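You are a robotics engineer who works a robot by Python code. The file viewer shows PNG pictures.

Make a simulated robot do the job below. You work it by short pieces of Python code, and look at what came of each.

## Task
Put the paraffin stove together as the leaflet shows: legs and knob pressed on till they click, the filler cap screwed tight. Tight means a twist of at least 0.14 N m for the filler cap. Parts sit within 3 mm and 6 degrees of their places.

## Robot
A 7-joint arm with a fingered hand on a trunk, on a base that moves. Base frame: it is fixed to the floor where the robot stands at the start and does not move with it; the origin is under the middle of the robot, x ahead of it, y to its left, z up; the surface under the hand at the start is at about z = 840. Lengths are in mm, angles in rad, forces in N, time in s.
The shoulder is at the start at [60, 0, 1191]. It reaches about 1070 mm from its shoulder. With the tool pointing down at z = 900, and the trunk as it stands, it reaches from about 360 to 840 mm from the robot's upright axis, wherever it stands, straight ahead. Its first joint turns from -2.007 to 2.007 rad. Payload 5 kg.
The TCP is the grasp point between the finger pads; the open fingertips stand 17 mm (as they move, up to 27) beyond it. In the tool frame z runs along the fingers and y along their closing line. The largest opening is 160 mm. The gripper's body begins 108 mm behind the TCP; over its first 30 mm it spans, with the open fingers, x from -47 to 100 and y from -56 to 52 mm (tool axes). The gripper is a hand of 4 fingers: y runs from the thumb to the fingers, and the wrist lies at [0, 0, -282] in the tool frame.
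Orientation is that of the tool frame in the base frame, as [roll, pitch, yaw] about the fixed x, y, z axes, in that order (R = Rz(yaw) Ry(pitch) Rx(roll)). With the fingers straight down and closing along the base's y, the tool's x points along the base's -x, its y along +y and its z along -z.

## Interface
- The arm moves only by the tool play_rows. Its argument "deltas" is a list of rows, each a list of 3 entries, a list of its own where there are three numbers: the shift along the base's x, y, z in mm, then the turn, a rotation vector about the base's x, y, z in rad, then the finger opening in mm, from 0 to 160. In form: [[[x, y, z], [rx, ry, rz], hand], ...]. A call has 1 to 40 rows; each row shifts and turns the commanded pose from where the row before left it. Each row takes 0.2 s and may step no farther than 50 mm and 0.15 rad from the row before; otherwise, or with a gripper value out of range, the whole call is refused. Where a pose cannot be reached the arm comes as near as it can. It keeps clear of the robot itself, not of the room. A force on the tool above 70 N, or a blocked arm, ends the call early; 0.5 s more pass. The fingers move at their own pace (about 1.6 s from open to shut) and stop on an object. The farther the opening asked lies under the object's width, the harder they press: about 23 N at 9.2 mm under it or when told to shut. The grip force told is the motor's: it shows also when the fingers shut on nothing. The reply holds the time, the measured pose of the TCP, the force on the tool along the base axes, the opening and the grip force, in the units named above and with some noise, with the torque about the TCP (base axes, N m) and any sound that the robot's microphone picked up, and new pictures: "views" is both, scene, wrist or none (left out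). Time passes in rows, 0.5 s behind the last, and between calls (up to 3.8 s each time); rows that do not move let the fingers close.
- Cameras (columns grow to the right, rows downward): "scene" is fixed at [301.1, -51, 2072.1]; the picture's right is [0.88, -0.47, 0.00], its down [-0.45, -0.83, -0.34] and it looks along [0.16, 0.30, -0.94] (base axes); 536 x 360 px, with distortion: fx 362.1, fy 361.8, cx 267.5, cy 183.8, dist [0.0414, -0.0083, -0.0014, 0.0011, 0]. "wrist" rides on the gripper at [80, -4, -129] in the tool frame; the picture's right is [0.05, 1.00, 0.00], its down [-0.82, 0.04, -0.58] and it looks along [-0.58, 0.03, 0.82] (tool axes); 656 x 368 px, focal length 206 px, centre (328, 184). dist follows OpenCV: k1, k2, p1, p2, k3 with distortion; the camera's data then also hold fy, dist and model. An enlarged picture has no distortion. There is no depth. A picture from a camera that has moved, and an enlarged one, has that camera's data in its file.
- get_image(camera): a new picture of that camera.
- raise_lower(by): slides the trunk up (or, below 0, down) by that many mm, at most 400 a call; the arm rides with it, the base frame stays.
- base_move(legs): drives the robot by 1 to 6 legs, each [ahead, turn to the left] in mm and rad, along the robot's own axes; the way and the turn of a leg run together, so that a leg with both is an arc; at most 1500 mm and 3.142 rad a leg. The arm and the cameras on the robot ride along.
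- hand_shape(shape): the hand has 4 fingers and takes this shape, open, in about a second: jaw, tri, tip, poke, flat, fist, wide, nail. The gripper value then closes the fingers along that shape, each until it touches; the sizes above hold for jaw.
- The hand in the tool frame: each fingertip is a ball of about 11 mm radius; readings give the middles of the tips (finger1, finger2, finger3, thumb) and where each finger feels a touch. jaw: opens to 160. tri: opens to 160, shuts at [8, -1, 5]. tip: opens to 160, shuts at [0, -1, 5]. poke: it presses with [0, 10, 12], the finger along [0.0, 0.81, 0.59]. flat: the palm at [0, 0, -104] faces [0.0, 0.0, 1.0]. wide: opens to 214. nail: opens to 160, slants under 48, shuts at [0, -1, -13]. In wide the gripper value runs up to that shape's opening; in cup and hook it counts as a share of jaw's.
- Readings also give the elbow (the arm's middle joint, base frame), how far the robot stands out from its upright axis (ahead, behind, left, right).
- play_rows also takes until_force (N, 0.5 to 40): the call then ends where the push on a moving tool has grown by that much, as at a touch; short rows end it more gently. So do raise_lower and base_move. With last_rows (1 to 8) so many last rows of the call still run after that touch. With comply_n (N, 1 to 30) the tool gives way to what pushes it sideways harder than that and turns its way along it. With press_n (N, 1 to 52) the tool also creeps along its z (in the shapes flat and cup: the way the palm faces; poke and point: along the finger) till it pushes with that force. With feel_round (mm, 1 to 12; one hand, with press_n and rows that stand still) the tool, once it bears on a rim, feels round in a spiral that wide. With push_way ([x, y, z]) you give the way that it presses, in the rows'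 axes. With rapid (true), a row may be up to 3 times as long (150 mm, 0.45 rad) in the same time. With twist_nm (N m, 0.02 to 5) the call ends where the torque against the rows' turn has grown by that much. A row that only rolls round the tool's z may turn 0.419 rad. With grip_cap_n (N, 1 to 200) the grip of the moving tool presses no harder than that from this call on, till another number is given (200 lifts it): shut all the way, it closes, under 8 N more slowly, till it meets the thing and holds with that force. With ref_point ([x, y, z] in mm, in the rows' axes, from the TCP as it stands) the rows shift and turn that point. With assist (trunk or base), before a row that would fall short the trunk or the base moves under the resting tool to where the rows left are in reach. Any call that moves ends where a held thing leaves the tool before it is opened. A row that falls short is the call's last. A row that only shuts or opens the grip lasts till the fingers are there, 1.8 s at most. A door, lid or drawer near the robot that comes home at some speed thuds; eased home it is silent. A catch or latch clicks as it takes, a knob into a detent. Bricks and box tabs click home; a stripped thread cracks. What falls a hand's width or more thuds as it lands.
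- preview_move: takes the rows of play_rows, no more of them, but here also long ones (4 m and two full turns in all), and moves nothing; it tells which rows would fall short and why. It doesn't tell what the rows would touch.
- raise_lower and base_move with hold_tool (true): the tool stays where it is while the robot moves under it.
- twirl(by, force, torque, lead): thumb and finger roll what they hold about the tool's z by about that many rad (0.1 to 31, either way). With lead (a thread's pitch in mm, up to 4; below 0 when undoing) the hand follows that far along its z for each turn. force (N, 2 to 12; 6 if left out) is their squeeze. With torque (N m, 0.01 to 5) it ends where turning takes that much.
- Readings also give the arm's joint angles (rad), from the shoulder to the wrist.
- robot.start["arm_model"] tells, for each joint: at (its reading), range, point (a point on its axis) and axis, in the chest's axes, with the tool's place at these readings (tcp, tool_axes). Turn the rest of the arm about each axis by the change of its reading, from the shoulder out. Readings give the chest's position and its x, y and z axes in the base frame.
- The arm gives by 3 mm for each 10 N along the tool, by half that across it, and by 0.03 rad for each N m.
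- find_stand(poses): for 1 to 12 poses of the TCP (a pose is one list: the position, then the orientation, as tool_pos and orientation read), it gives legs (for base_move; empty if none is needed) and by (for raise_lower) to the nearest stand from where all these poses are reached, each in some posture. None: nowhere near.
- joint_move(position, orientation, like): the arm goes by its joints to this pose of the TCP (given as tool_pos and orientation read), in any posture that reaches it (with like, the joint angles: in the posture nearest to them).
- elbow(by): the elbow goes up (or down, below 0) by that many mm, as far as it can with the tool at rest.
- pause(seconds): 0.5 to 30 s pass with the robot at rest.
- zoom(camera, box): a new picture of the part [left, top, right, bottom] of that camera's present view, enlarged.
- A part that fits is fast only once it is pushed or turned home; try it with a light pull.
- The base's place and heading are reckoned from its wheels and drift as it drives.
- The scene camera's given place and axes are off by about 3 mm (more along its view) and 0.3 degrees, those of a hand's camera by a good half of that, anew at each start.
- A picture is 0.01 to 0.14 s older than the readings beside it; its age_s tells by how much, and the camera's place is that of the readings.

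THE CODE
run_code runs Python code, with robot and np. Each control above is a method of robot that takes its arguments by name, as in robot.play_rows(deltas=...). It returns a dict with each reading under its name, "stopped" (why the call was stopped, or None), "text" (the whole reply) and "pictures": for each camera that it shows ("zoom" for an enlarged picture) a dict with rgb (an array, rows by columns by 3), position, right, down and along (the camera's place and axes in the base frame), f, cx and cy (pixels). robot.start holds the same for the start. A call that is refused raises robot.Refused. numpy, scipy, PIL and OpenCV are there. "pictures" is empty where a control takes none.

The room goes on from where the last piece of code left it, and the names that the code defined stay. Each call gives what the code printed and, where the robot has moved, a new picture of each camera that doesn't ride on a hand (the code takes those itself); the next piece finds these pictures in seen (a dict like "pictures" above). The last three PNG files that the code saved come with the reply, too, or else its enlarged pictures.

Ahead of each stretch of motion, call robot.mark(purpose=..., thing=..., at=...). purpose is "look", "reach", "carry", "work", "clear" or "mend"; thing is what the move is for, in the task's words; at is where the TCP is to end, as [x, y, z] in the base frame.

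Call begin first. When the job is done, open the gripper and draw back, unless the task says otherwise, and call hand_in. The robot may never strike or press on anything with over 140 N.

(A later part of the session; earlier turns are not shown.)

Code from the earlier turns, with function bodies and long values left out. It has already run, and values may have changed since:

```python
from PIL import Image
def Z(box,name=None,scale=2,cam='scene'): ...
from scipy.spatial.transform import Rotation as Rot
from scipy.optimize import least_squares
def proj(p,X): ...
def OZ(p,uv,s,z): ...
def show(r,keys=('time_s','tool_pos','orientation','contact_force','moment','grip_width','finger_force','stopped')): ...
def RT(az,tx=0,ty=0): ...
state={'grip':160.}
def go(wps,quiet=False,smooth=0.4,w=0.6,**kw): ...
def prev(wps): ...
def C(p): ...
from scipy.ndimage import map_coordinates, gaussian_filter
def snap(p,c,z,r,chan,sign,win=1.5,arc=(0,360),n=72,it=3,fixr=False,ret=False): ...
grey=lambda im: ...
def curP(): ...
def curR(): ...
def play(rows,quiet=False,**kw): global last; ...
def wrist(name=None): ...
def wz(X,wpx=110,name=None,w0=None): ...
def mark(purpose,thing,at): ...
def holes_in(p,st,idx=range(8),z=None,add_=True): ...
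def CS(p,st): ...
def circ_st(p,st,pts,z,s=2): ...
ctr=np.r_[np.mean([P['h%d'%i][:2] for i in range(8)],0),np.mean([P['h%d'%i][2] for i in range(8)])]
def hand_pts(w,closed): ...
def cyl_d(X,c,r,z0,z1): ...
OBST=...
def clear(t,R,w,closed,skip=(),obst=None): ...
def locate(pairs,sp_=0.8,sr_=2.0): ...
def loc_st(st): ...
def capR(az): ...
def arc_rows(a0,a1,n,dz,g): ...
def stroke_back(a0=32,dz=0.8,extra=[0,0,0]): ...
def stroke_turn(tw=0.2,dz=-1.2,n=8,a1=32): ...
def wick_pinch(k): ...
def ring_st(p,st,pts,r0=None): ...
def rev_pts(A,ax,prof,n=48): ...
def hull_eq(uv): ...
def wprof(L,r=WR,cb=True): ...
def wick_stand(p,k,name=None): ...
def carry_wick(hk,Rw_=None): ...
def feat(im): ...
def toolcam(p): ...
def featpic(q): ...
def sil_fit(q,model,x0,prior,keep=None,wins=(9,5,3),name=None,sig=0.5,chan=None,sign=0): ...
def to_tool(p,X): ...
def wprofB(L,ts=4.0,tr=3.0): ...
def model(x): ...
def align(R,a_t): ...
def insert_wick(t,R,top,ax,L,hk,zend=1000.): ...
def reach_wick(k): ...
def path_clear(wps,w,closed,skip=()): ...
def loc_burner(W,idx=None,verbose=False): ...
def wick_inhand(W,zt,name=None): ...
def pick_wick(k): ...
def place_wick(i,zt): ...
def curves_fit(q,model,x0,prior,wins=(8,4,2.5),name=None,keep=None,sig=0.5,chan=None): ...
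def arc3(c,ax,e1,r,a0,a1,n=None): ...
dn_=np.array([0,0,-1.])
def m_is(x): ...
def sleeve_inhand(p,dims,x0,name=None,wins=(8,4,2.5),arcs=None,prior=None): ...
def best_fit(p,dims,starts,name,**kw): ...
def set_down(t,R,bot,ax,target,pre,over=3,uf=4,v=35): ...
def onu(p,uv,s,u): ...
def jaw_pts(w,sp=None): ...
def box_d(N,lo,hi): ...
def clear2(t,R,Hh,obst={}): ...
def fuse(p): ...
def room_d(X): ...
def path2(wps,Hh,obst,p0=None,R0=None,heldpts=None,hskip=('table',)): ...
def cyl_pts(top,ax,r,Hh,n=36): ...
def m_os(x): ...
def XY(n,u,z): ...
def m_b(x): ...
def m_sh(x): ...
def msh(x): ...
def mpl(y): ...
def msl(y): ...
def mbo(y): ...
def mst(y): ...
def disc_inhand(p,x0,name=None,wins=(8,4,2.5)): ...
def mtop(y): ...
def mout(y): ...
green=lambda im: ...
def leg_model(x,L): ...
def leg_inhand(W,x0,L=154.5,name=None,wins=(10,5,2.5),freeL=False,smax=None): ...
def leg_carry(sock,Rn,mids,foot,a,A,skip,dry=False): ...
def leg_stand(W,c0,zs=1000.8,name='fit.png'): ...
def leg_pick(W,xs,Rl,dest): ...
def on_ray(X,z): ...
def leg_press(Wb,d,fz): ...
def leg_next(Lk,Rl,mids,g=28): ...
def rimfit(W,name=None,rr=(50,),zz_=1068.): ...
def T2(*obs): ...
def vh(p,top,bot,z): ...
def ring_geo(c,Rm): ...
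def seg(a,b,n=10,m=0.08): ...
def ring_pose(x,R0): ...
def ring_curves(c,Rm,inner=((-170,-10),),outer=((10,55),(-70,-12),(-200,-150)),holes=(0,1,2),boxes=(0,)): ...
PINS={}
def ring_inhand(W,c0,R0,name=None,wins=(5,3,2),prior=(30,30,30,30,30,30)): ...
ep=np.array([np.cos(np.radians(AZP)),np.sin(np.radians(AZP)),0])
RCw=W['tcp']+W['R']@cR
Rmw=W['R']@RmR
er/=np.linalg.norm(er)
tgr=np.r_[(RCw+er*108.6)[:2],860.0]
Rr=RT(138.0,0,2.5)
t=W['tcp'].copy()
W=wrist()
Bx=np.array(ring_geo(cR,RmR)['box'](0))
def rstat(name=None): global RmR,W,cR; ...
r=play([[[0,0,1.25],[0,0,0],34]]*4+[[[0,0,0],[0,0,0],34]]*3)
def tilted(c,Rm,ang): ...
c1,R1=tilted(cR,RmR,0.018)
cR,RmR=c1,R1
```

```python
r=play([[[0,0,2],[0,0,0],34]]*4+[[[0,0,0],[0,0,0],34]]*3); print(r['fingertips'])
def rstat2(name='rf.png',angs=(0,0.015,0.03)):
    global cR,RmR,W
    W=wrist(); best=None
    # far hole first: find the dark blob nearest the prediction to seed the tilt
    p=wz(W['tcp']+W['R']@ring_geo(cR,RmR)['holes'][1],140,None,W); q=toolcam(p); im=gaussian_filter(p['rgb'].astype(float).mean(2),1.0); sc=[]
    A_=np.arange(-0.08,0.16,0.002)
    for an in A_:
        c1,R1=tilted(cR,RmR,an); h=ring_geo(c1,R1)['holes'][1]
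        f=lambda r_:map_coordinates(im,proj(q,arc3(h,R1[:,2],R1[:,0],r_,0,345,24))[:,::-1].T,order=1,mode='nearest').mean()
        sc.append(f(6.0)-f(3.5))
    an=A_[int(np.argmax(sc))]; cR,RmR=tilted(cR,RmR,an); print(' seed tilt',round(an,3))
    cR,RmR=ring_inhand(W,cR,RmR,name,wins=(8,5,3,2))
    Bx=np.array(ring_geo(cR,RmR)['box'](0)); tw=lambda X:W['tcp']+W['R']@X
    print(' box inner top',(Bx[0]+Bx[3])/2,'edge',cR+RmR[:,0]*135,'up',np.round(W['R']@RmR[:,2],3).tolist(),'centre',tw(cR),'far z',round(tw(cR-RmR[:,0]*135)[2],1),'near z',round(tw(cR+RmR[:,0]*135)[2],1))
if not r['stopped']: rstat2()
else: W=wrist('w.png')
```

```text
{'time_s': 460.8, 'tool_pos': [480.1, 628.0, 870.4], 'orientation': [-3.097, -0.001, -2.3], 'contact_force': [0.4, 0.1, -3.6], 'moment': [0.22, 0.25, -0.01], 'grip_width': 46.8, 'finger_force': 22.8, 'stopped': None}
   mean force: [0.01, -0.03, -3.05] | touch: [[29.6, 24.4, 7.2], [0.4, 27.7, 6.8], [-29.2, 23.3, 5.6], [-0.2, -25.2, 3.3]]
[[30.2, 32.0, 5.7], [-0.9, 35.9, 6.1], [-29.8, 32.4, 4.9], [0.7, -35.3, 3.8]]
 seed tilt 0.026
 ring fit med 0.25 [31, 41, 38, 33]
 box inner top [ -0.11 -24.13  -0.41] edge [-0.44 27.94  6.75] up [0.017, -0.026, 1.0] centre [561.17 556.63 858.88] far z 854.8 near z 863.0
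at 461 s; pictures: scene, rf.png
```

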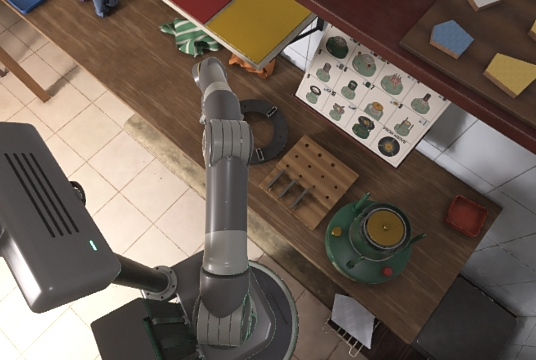

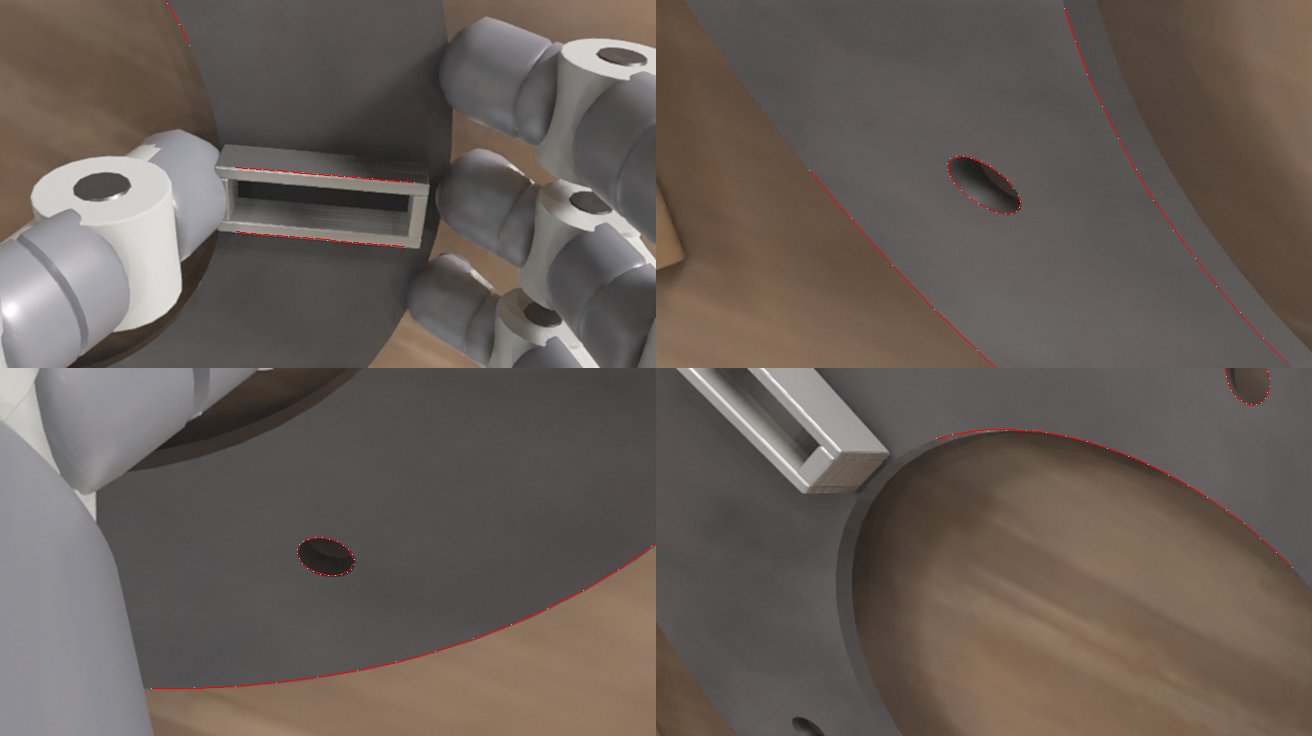

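```python
r=robot.pause(seconds=2); last=r; state['pose']=None; show(r)
rstat2(None)
```

```text
{'time_s': 462.8, 'tool_pos': [480.1, 627.9, 870.4], 'orientation': [-3.097, -0.001, -2.3], 'contact_force': [-0.8, -0.8, -3.1], 'moment': [0.26, 0.24, -0.02], 'grip_width': 46.0, 'finger_force': 22.9, 'stopped': None}
   mean force: [-0.08, -0.18, -3.16] | touch: [[28.8, 24.0, 7.4], [-0.1, 27.7, 6.7], [-28.6, 23.6, 7.9], [-0.3, -24.8, 3.1]]
 seed tilt 0.004
 ring fit med 0.25 [31, 42, 37, 33]
 box inner top [ -0.2  -24.04  -0.23] edge [-0.37 28.04  6.88] up [0.025, -0.018, 1.0] centre [561.11 556.62 858.62] far z 854.4 near z 862.8
at 463 s; pictures: scene, 687_zoom.png, 688_zoom.png, 689_zoom.png
```

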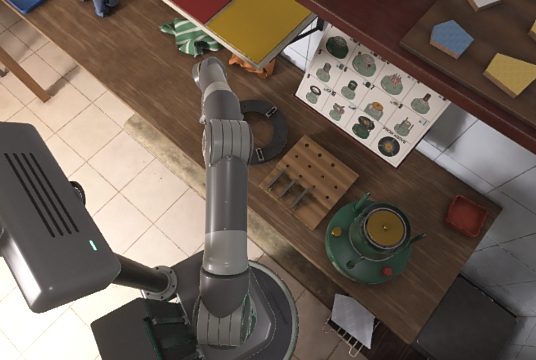

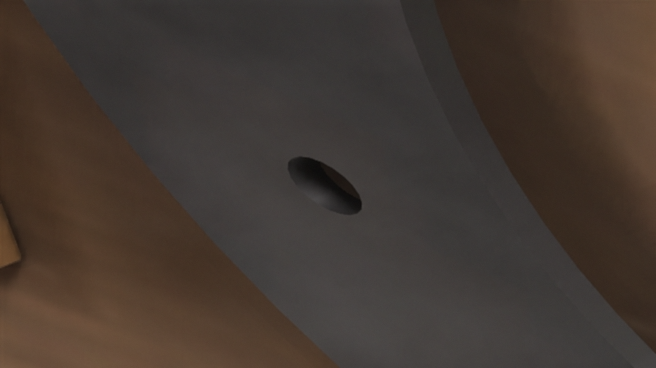

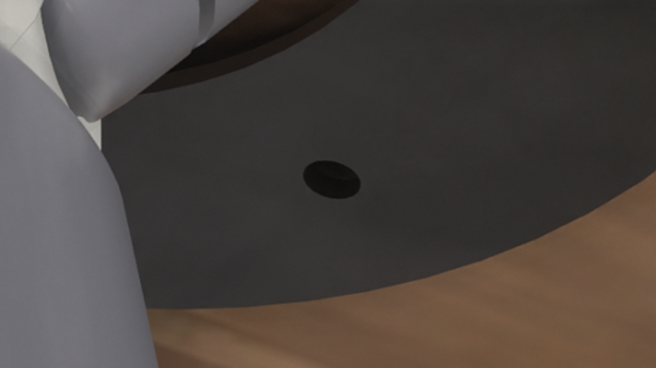

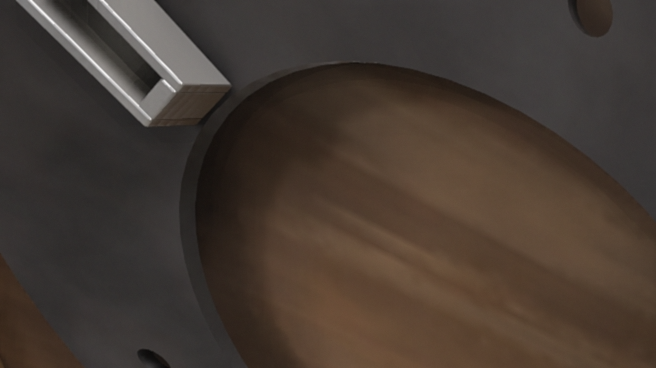

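```python
def ring_target(cw,az,sag):
    e=np.array([np.cos(np.radians(az)),np.sin(np.radians(az)),0]); Rw_=np.c_[e,np.cross([0,0,1.],e),[0,0,1.]]@Rot.from_rotvec([0,-np.radians(sag),0]).as_matrix()
    R=Rw_@RmR.T; return np.array(cw,float)-R@cR,R
ringpts=np.concatenate([arc3(cR-RmR[:,2]*h,RmR[:,2],RmR[:,0],r_,0,355,90) for r_,h in ((135,11),(135,0),(120,4),(108,4),(95,4),(82,4))]); ringpts=np.c_[ringpts,np.zeros(len(ringpts))]
pcw=np.array([701.5,0.4])
wps=[(*ring_target((560,553,925),138.2,1.8),None,80),(*ring_target((592,400,1062),139,1.8),None,140),(*ring_target((640,240,1116),140,1.8),None,150),(*ring_target((697,20,1116),141.15,1.8),None,150),(*ring_target((*pcw,1090),141.15,2.0),None,60)]
OB=dict(OBST); OB['sup']=((560,290),75,841,873); OB['block']=((690,330),110,841,866)
print(path2(wps,jaw_pts(50)[:-1],OB,heldpts=ringpts))
prev(wps+[(*ring_target((*pcw,1066),141.15,2.0),None,60)])
print(wps[-1][0], np.degrees(Rot.from_matrix(wps[0][1]@curR().T).magnitude()))
```

```text
[(8.2, 'held-legR', [618.0, 67.0, 1103.0]), (12.5, 'table', [481.0, 628.0, 873.0]), (13.7, 'held-legF', [618.0, 67.0, 1103.0]), (13.8, 'held-legL', [618.0, 67.0, 1103.0]), (15.4, 'held-block', [481.0, 627.0, 895.0])]
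every row is in reach
fingertips at the last pose, as now bent (base frame): [[572.0, 63.0, 1072.0], [588.0, 89.0, 1072.0], [610.0, 110.0, 1073.0], [643.0, 44.0, 1077.0]]
[ 617.86   67.41 1102.71] 0.227899224822753
at 463 s; pictures: scene
```

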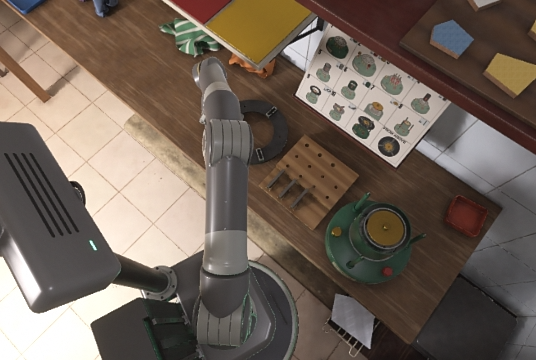

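```python
mark('carry','top ring',ring_target((*pcw,1067),141.15,2.0)[0])
r=go(wps,smooth=0.9); print(r['fingertips'])
W=wrist('w.png')
if not r['stopped']: rstat2('rf.png')
```

```text
{'time_s': 469.9, 'tool_pos': [616.6, 66.5, 1104.1], 'orientation': [-3.101, 0.0, -2.245], 'contact_force': [-0.3, -0.1, -3.7], 'moment': [0.21, 0.27, -0.01], 'grip_width': 45.7, 'finger_force': 23.0, 'stopped': None}
   touch: [[29.5, 23.2, 6.9], [-1.4, 27.6, 6.6], [-29.5, 23.4, 6.7], [0.7, -24.7, 3.5]]
[[30.2, 32.0, 5.7], [-0.9, 35.9, 6.1], [-29.5, 32.3, 6.0], [0.7, -35.3, 3.8]]
 seed tilt 0.008
 ring fit med 0.28 [31, 42, 38, 34]
 box inner top [ -0.34 -24.08   0.08] edge [-0.55 28.08  6.52] up [0.04, -0.028, 0.999] centre [ 701.38    0.21 1089.69] far z 1083.2 near z 1096.2
at 470 s; pictures: scene, w.png, rf.png
```

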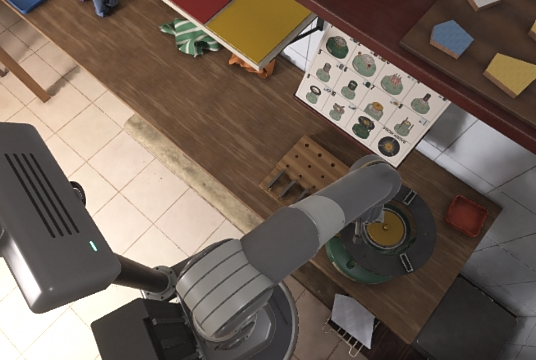

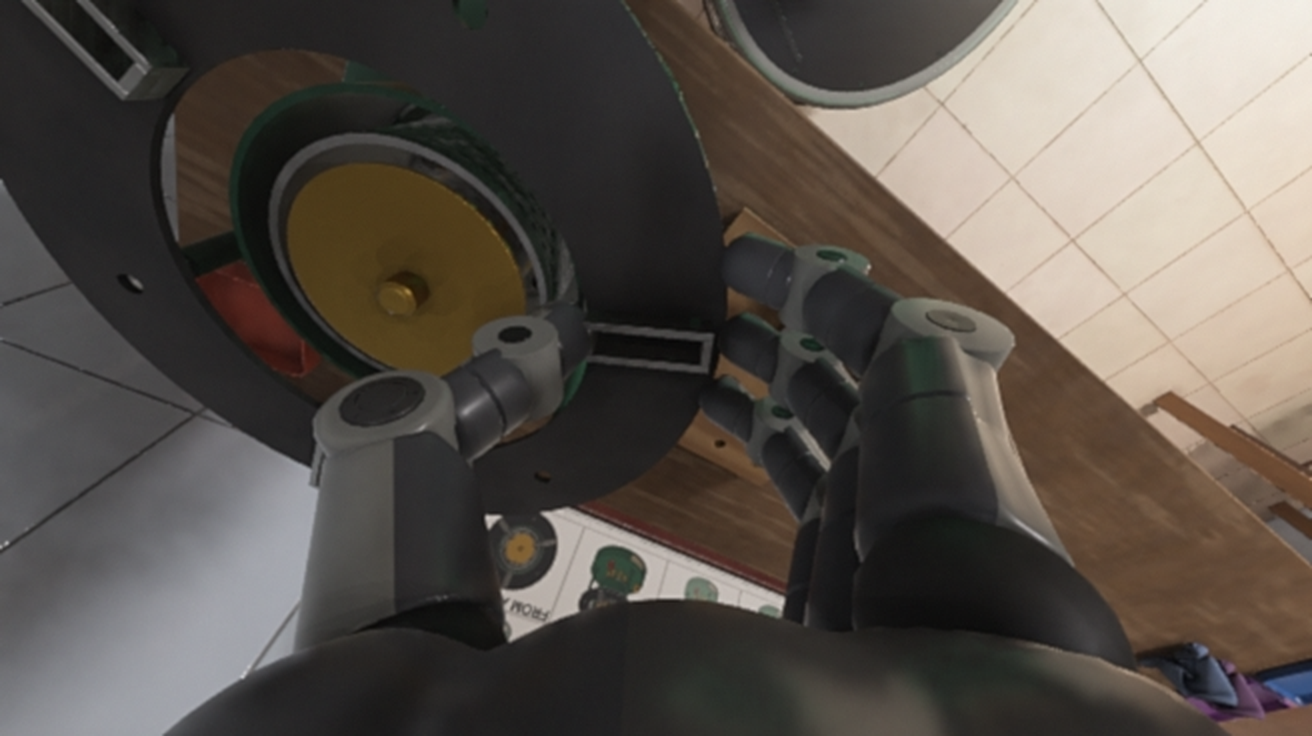

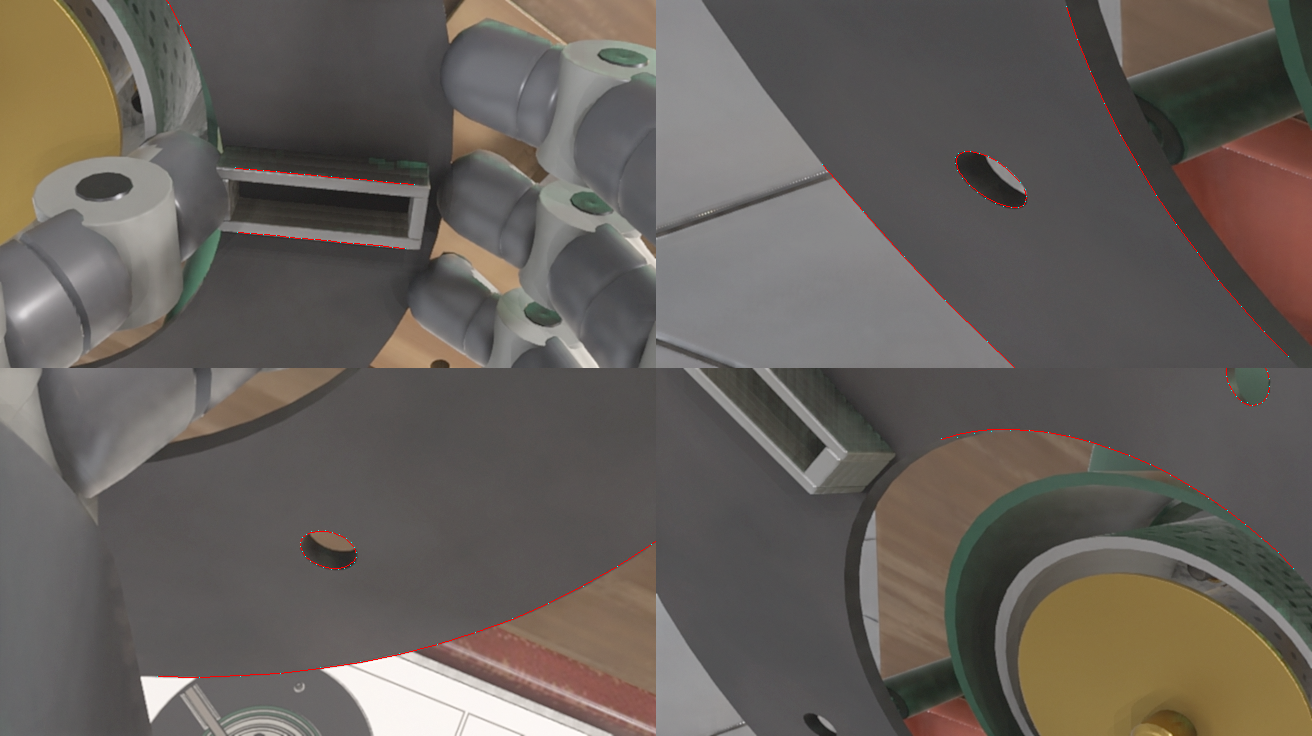

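```python
tw=lambda X:W['tcp']+W['R']@X
Hw=np.array([tw(h) for h in ring_geo(cR,RmR)['holes']]); print('holes (F,R,L)',Hw)
def axisfit(W,name=None):
    p=wz(np.r_[ctr[:2],1066],240,None,W); e=ep
    m=lambda y:[arc3(np.r_[y[:2],y[2]+3.2],dn_,e,49.8,140,270),arc3(np.r_[y[:2],y[2]],dn_,e,58.9,170,300),arc3(np.r_[y[:2],y[2]],dn_,e,55.6,200,320)]
    y,med,n=curves_fit(C(p),m,[ctr[0],ctr[1],1064.8],lambda y:np.array([(y[2]-1064.8)/1.5]),wins=(7,4,2.5,2),name=name); print(' axis',y,med,n); return y
ya=axisfit(W,'fit.png')
print('pins',[PINS[k][:2] for k in 'FRL'],'K',PINS['K'][:2])
SZ=Z([370,185,450,285],'sz.png',2)
```

```text
holes (F,R,L) [[ 600.61  -38.53 1092.61]
 [ 785.2   -67.7  1084.5 ]
 [ 718.33  106.84 1091.96]]
 axis [ 702.34   -0.33 1065.42] 0.24 97
pins [array([600.94, -38.7 ]), array([786.2 , -67.54]), array([718.56, 107.15])] K [702.3    0.62]
at 470 s; pictures: fit.png, sz.png
```

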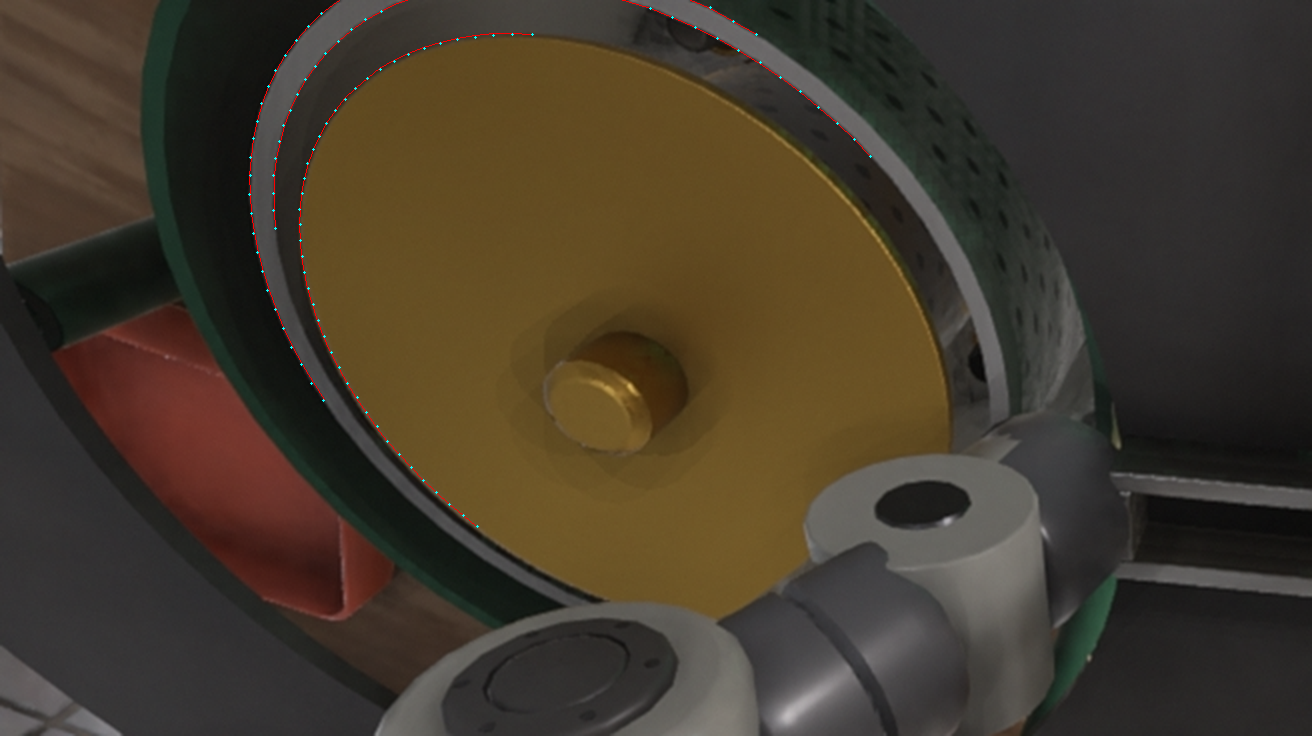

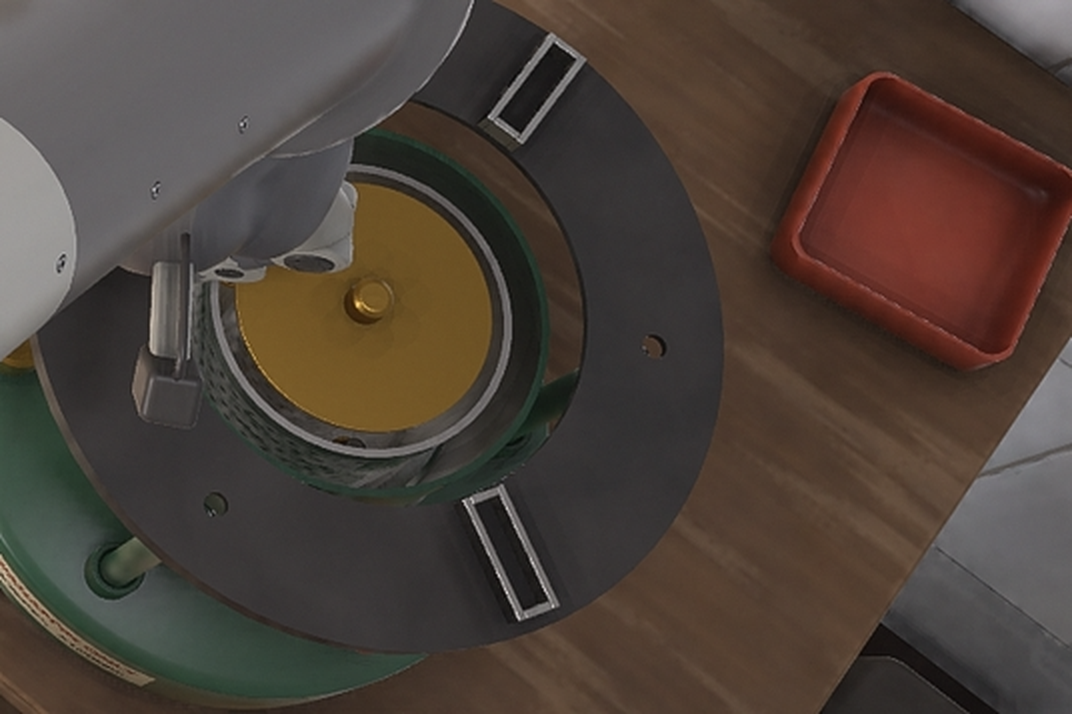

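```python
hF=OZ(C(SZ),(215.5,504.5),2,Hw[0][2]-0.5); hR=OZ(C(SZ),(654,346.5),2,Hw[1][2]-0.5); kk=OZ(C(SZ),(374,297),2,1082)
print(hF,hR,kk,np.linalg.norm(hF-hR))
print('pin-hole F',PINS['F'][:2]-hF[:2],'R',PINS['R'][:2]-hR[:2],'knob drift',kk[:2]-PINS['K'][:2])
off=ya[:2]-PINS['K'][:2]
print('wrist:',[np.round(PINS[k][:2]+off-Hw[i][:2],2) for i,k in enumerate('FRL')])
```

```text
[ 600.14  -37.53 1092.11] [ 784.66  -66.85 1084.  ] [ 701.77    0.37 1082.  ] 187.00875772277226
pin-hole F [ 0.8  -1.17] R [ 1.54 -0.69] knob drift [-0.53 -0.24]
wrist: [array([ 0.38, -1.13]), array([ 1.04, -0.79]), array([ 0.26, -0.65])]
at 470 s; pictures: none, as the robot has not moved
```

```python
t=W['tcp'].copy(); state['pose']=(t,W['R'])
r=go([(t+[0.7,-0.85,-4],None,None,15),(t+[0.7,-0.85,-15],None,None,15)],smooth=0.3,until_force=3)
rstat2('rf.png'); Hw=np.array([tw(h) for h in ring_geo(cR,RmR)['holes']]); print('holes (F,R,L)',Hw)
ya=axisfit(W); off=ya[:2]-PINS['K'][:2]; print('wrist:',[np.round(PINS[k][:2]+off-Hw[i][:2],2) for i,k in enumerate('FRL')])
SZ=Z([350,200,440,280],'sz.png',2)
```

```text
{'time_s': 471.6, 'tool_pos': [616.8, 66.0, 1089.3], 'orientation': [-3.099, 0.001, -2.246], 'contact_force': [-0.9, 1.0, -2.4], 'moment': [0.16, 0.18, 0.02], 'grip_width': 45.4, 'finger_force': 23.1, 'stopped': None}
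   touch: [[29.3, 23.5, 7.5], [-0.4, 27.5, 6.8], [-28.8, 23.7, 6.7], [0.3, -25.3, 2.1]]
 seed tilt -0.028
 ring fit med 0.47 [30, 36, 37, 30]
 box inner top [ -0.43 -23.39  -0.49] edge [-0.65 28.56  7.5 ] up [0.017, -0.003, 1.0] centre [ 701.95   -0.86 1078.69] far z 1076.6 near z 1080.8
holes (F,R,L) [[ 601.07  -39.4  1080.34]
 [ 785.76  -68.96 1077.02]
 [ 719.02  105.79 1078.71]]
 axis [ 701.9     0.04 1065.69] 0.25 90
wrist: [array([-0.53,  0.12]), array([0.04, 0.84]), array([-0.86,  0.78])]
at 472 s; pictures: scene, rf.png, sz.png
```

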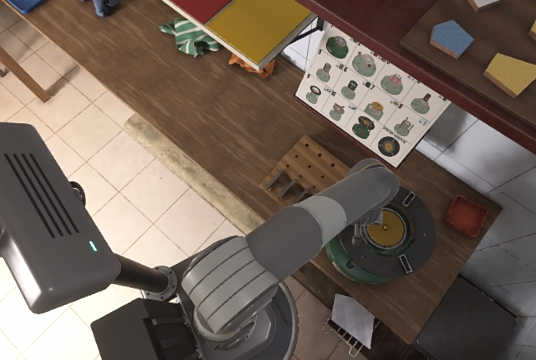

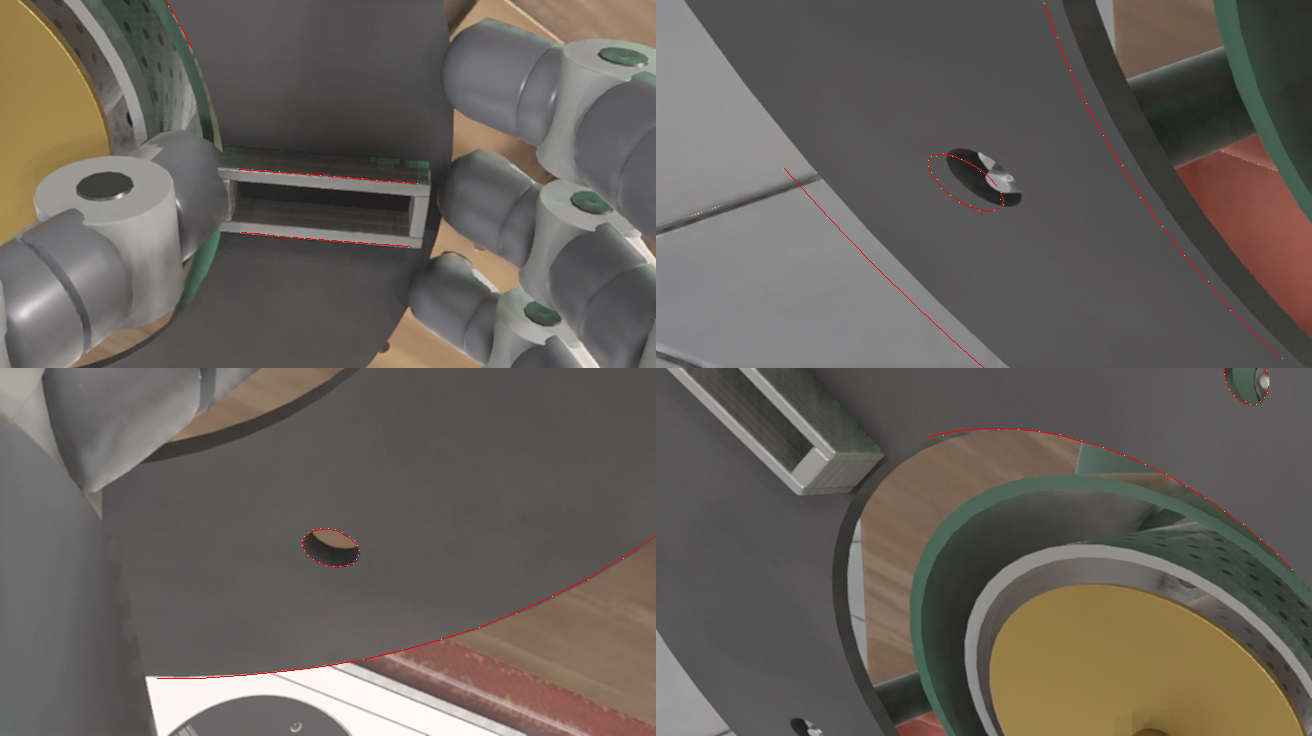

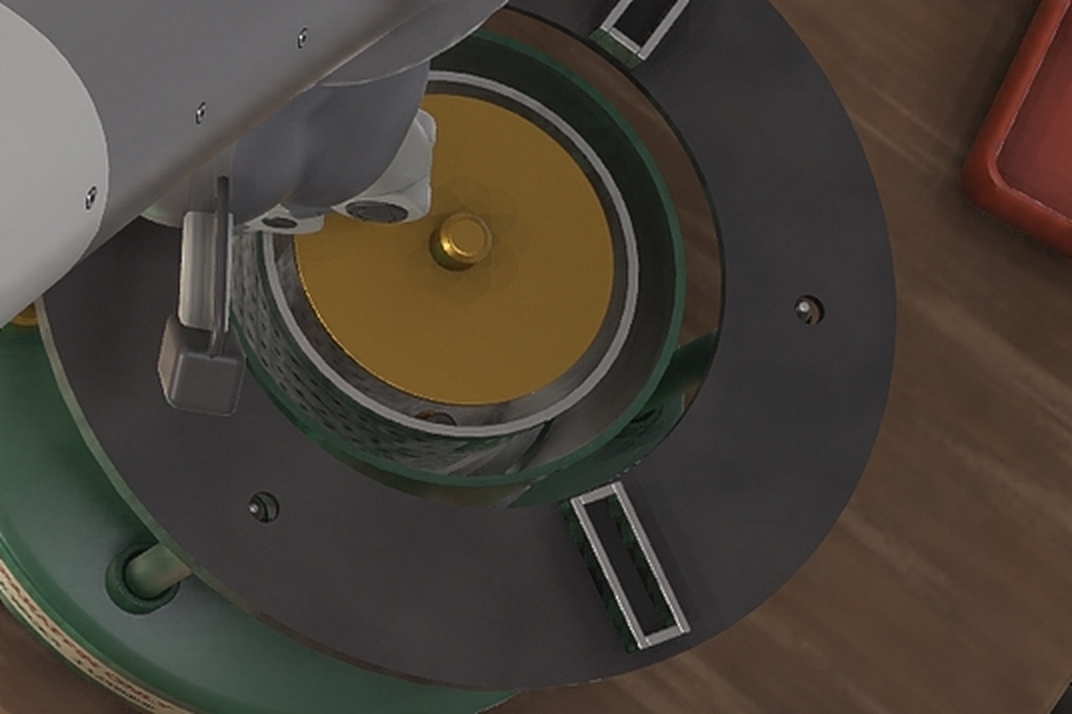

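```python
cR,RmR=tilted(cR,RmR,0.02); cR,RmR=ring_inhand(W,cR,RmR,None,wins=(8,5,3,2))
Hw=np.array([tw(h) for h in ring_geo(cR,RmR)['holes']]); print('holes (F,R,L)',Hw,'up',W['R']@RmR[:,2])
pA=wz(Hw[1],40,None,W); u,v=proj(C(seen['scene']),Hw[1])[0]; pB=Z([float(u-9),float(v-6),float(u+9),float(v+6)])
pC=wz(Hw[0],50,None,W); u,v=proj(C(seen['scene']),Hw[0])[0]; pD=Z([float(u-9),float(v-6),float(u+9),float(v+6)])
def pad(a): o=np.zeros((368,656,3),np.uint8); o[:a.shape[0],:a.shape[1]]=a; return o
Image.fromarray(np.vstack([np.hstack([pad(pA['rgb']),pad(pB['rgb'])]),np.hstack([pad(pC['rgb']),pad(pD['rgb'])])])).point(lambda v:int(255*(v/255)**0.7)).save('hp.png')
```

```text
ring fit med 0.45 [31, 39, 38, 34]
holes (F,R,L) [[ 601.82  -39.85 1078.54]
 [ 786.53  -68.65 1072.05]
 [ 719.23  105.77 1078.42]] up [ 0.03 -0.02  1.  ]
at 472 s; pictures: hp.png
```

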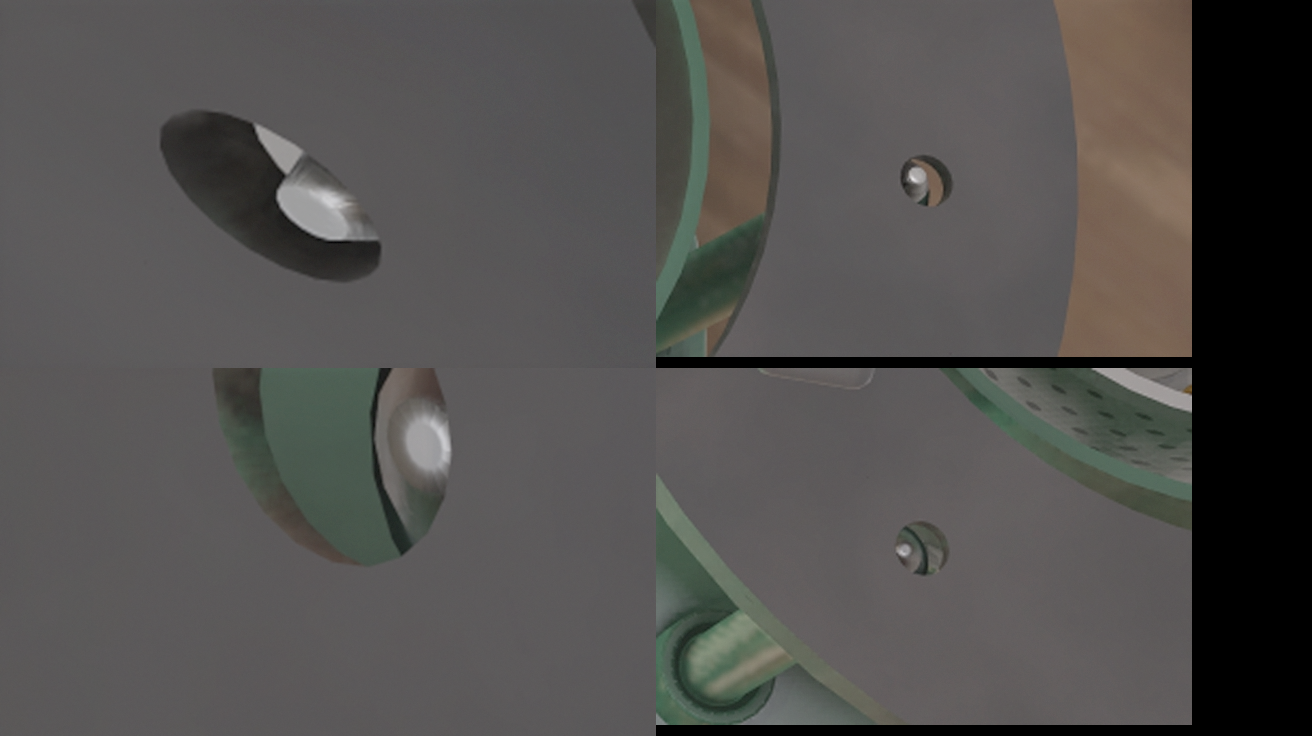

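```python
def rel(X,obs):
    def res(d): return np.concatenate([(proj(C(p),X+d)[0]-proj(C(p),X)[0]-(np.array(b)-np.array(a)))/s for p,a,b,s in obs])
    so=least_squares(res,np.zeros(3)); return so.x,so.fun
print('R',rel(Hw[1],[(pA,(271,196),(312,207),3),(pB,(270,181),(261,176),1)]))
e=snap(pC,Hw[0],Hw[0][2],4.5,grey,0,win=1.2,it=3,fixr=True); hc=proj(C(pC),np.r_[e[0],Hw[0][2]])[0]; print(e,hc)
print('F',rel(Hw[0],[(pC,hc,(427,78),3),(pD,(266,180),(248,182),1)]))
```

```text
R (array([-0.83,  1.44, -0.14]), array([0.05, 0.27, 0.02, 0.34]))
(array([601.68, -39.72]), 4.5, 0.03881528661797562, 42) [333.4   52.99]
F (array([-1.3 ,  1.24, -5.11]), array([ 0.34, -0.18,  0.5 , -0.19]))
at 472 s; pictures: none, as the robot has not moved
```

```python
t=W['tcp'].copy(); state['pose']=(t,W['R'])
r=play([[[-0.5,0.7,0],[0,0,0],34],[[-0.5,0.65,-1],[0,0,0],34]]+[[[0,0,-1.5],[0,0,0],34]]*4+[[[0,0,0],[0,0,0],34]]*2,until_force=4)
W=wrist('w.png'); cR,RmR=ring_inhand(W,cR,RmR,'rf.png',wins=(10,6,3,2))
Hw=np.array([tw(h) for h in ring_geo(cR,RmR)['holes']]); print('holes (F,R,L)',Hw,'up',W['R']@RmR[:,2])
SZ=Z([350,200,440,280],'sz.png',2)
```

```text
{'time_s': 473.4, 'tool_pos': [615.0, 66.8, 1082.7], 'orientation': [-3.099, 0.001, -2.246], 'contact_force': [0.1, -0.2, -2.4], 'moment': [0.12, 0.14, 0.02], 'grip_width': 45.4, 'finger_force': 23.2, 'stopped': None}
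   mean force: [-0.09, -0.09, -2.98] | touch: [[29.1, 23.7, 6.7], [0.1, 28.0, 6.9], [-29.3, 24.4, 7.3], [0.9, -24.5, 2.3]]
 ring fit med 0.25 [31, 42, 35, 33]
holes (F,R,L) [[ 600.18  -38.97 1072.14]
 [ 784.88  -68.04 1066.29]
 [ 717.78  106.5  1071.26]] up [ 0.03 -0.02  1.  ]
at 473 s; pictures: scene, w.png, rf.png, sz.png
```

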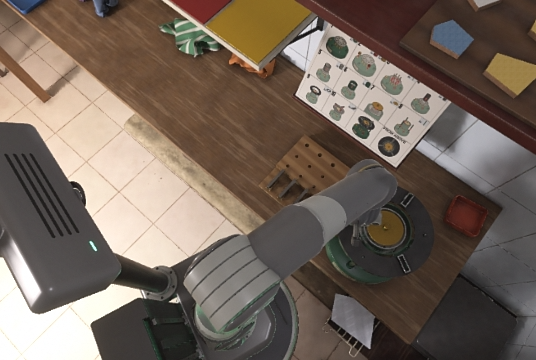

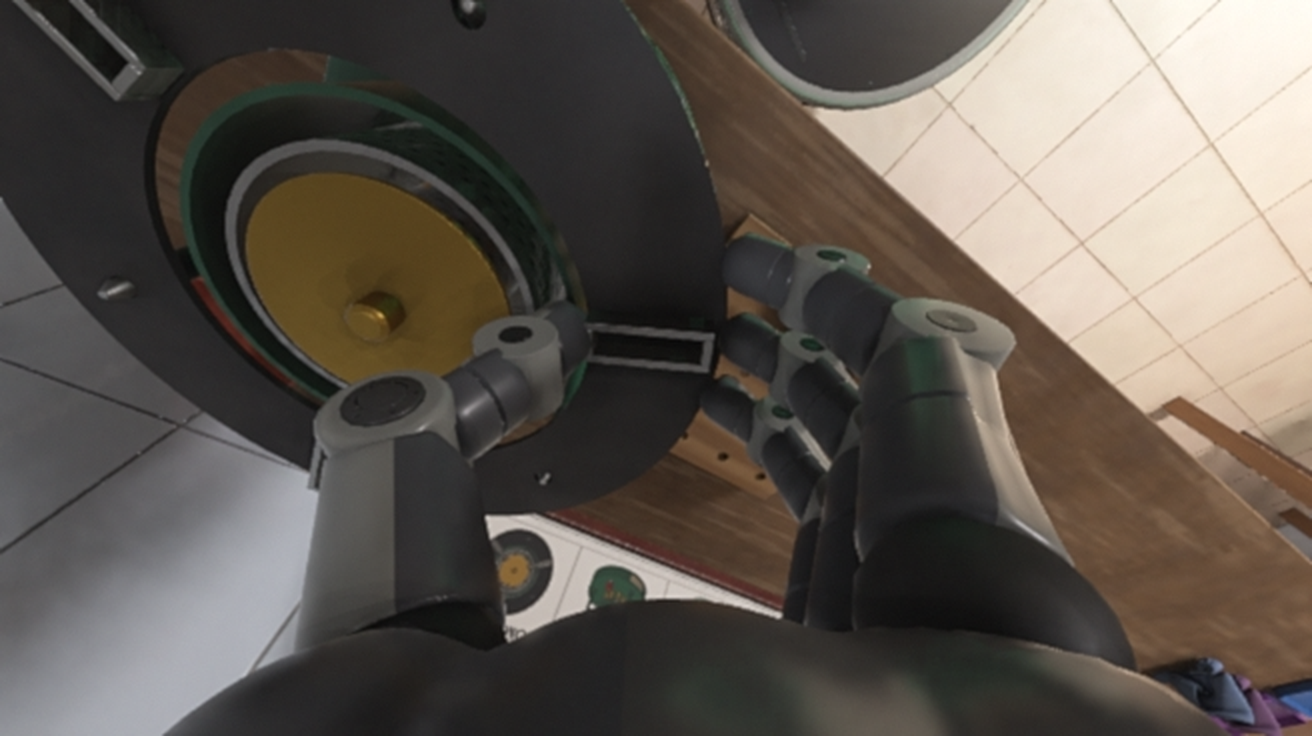

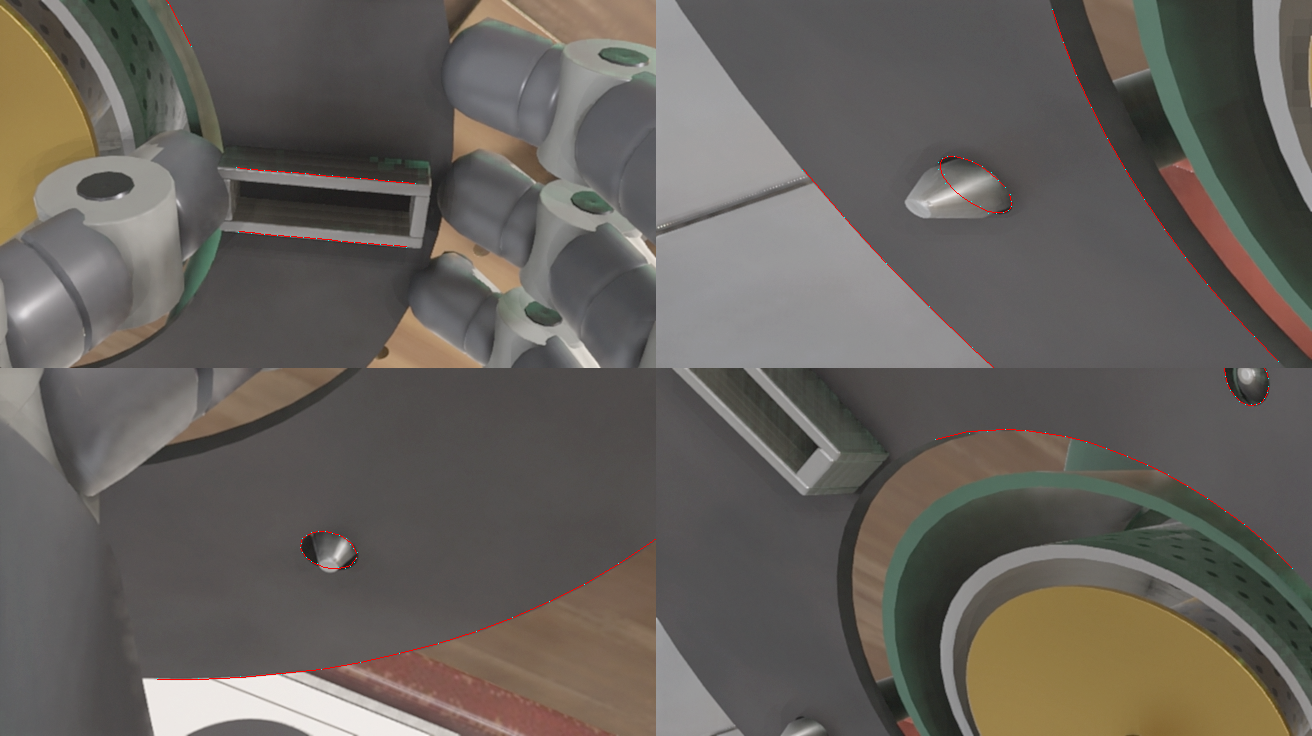

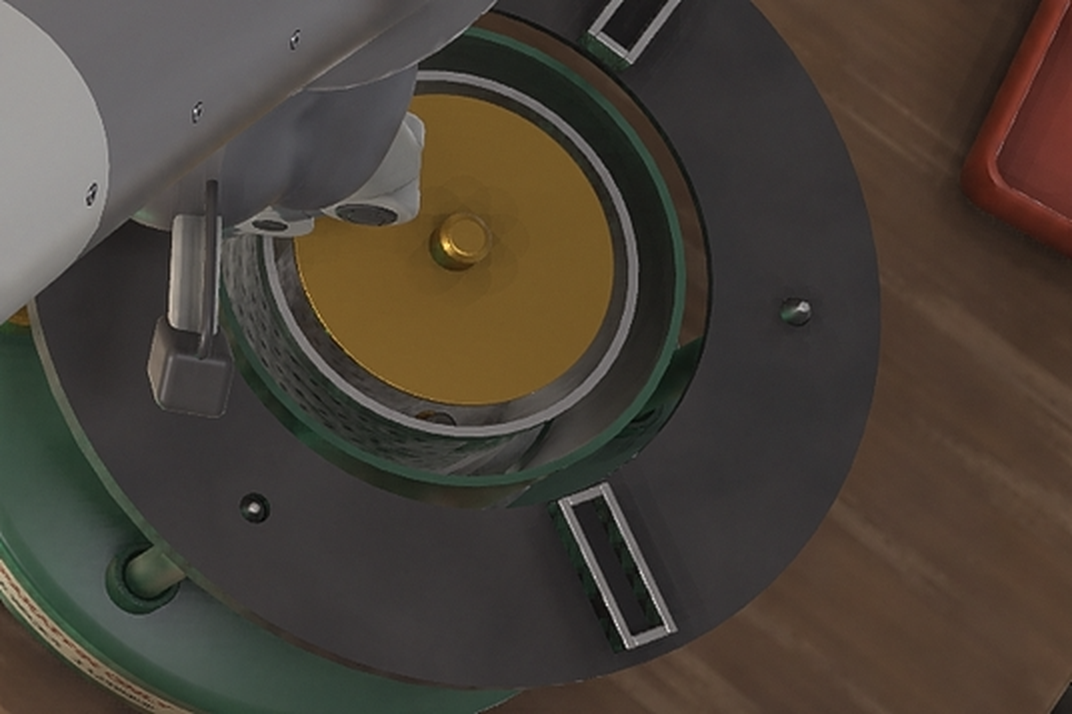

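```python
r=play([[[0,0,-1.0],[0,0,0],34]]*2,until_force=4)
mark('clear','top ring',curP()+[0,0,40])
r=play([[[0,0,0],[0,0,0],49],[[0,0,0],[0,0,0],49],[[0,0,0],[0,0,0],56],[[0,0,0],[0,0,0],56]])
W=wrist('w.png')
SZ=Z([350,200,440,280],'sz.png',2)
```

```text
{'time_s': 474.3, 'tool_pos': [617.3, 66.8, 1080.5], 'orientation': [-3.1, 0.0, -2.245], 'contact_force': [0.3, 0.0, -2.6], 'moment': [0.06, 0.06, -0.02], 'grip_width': 45.6, 'finger_force': 22.5, 'stopped': None}
   touch: [[28.8, 23.2, 6.8], [0.3, 27.8, 7.0], [-29.0, 24.0, 7.3], [0.5, -25.0, 2.7]]
{'time_s': 475.7, 'tool_pos': [616.1, 67.4, 1079.7], 'orientation': [-3.096, 0.0, -2.247], 'contact_force': [-0.2, -0.5, 1.2], 'moment': [0.04, 0.06, 0.0], 'grip_width': 55.7, 'finger_force': 0.0, 'stopped': None}
   mean force: [-0.14, 0.19, -0.22]
at 476 s; pictures: scene, w.png, sz.png
```

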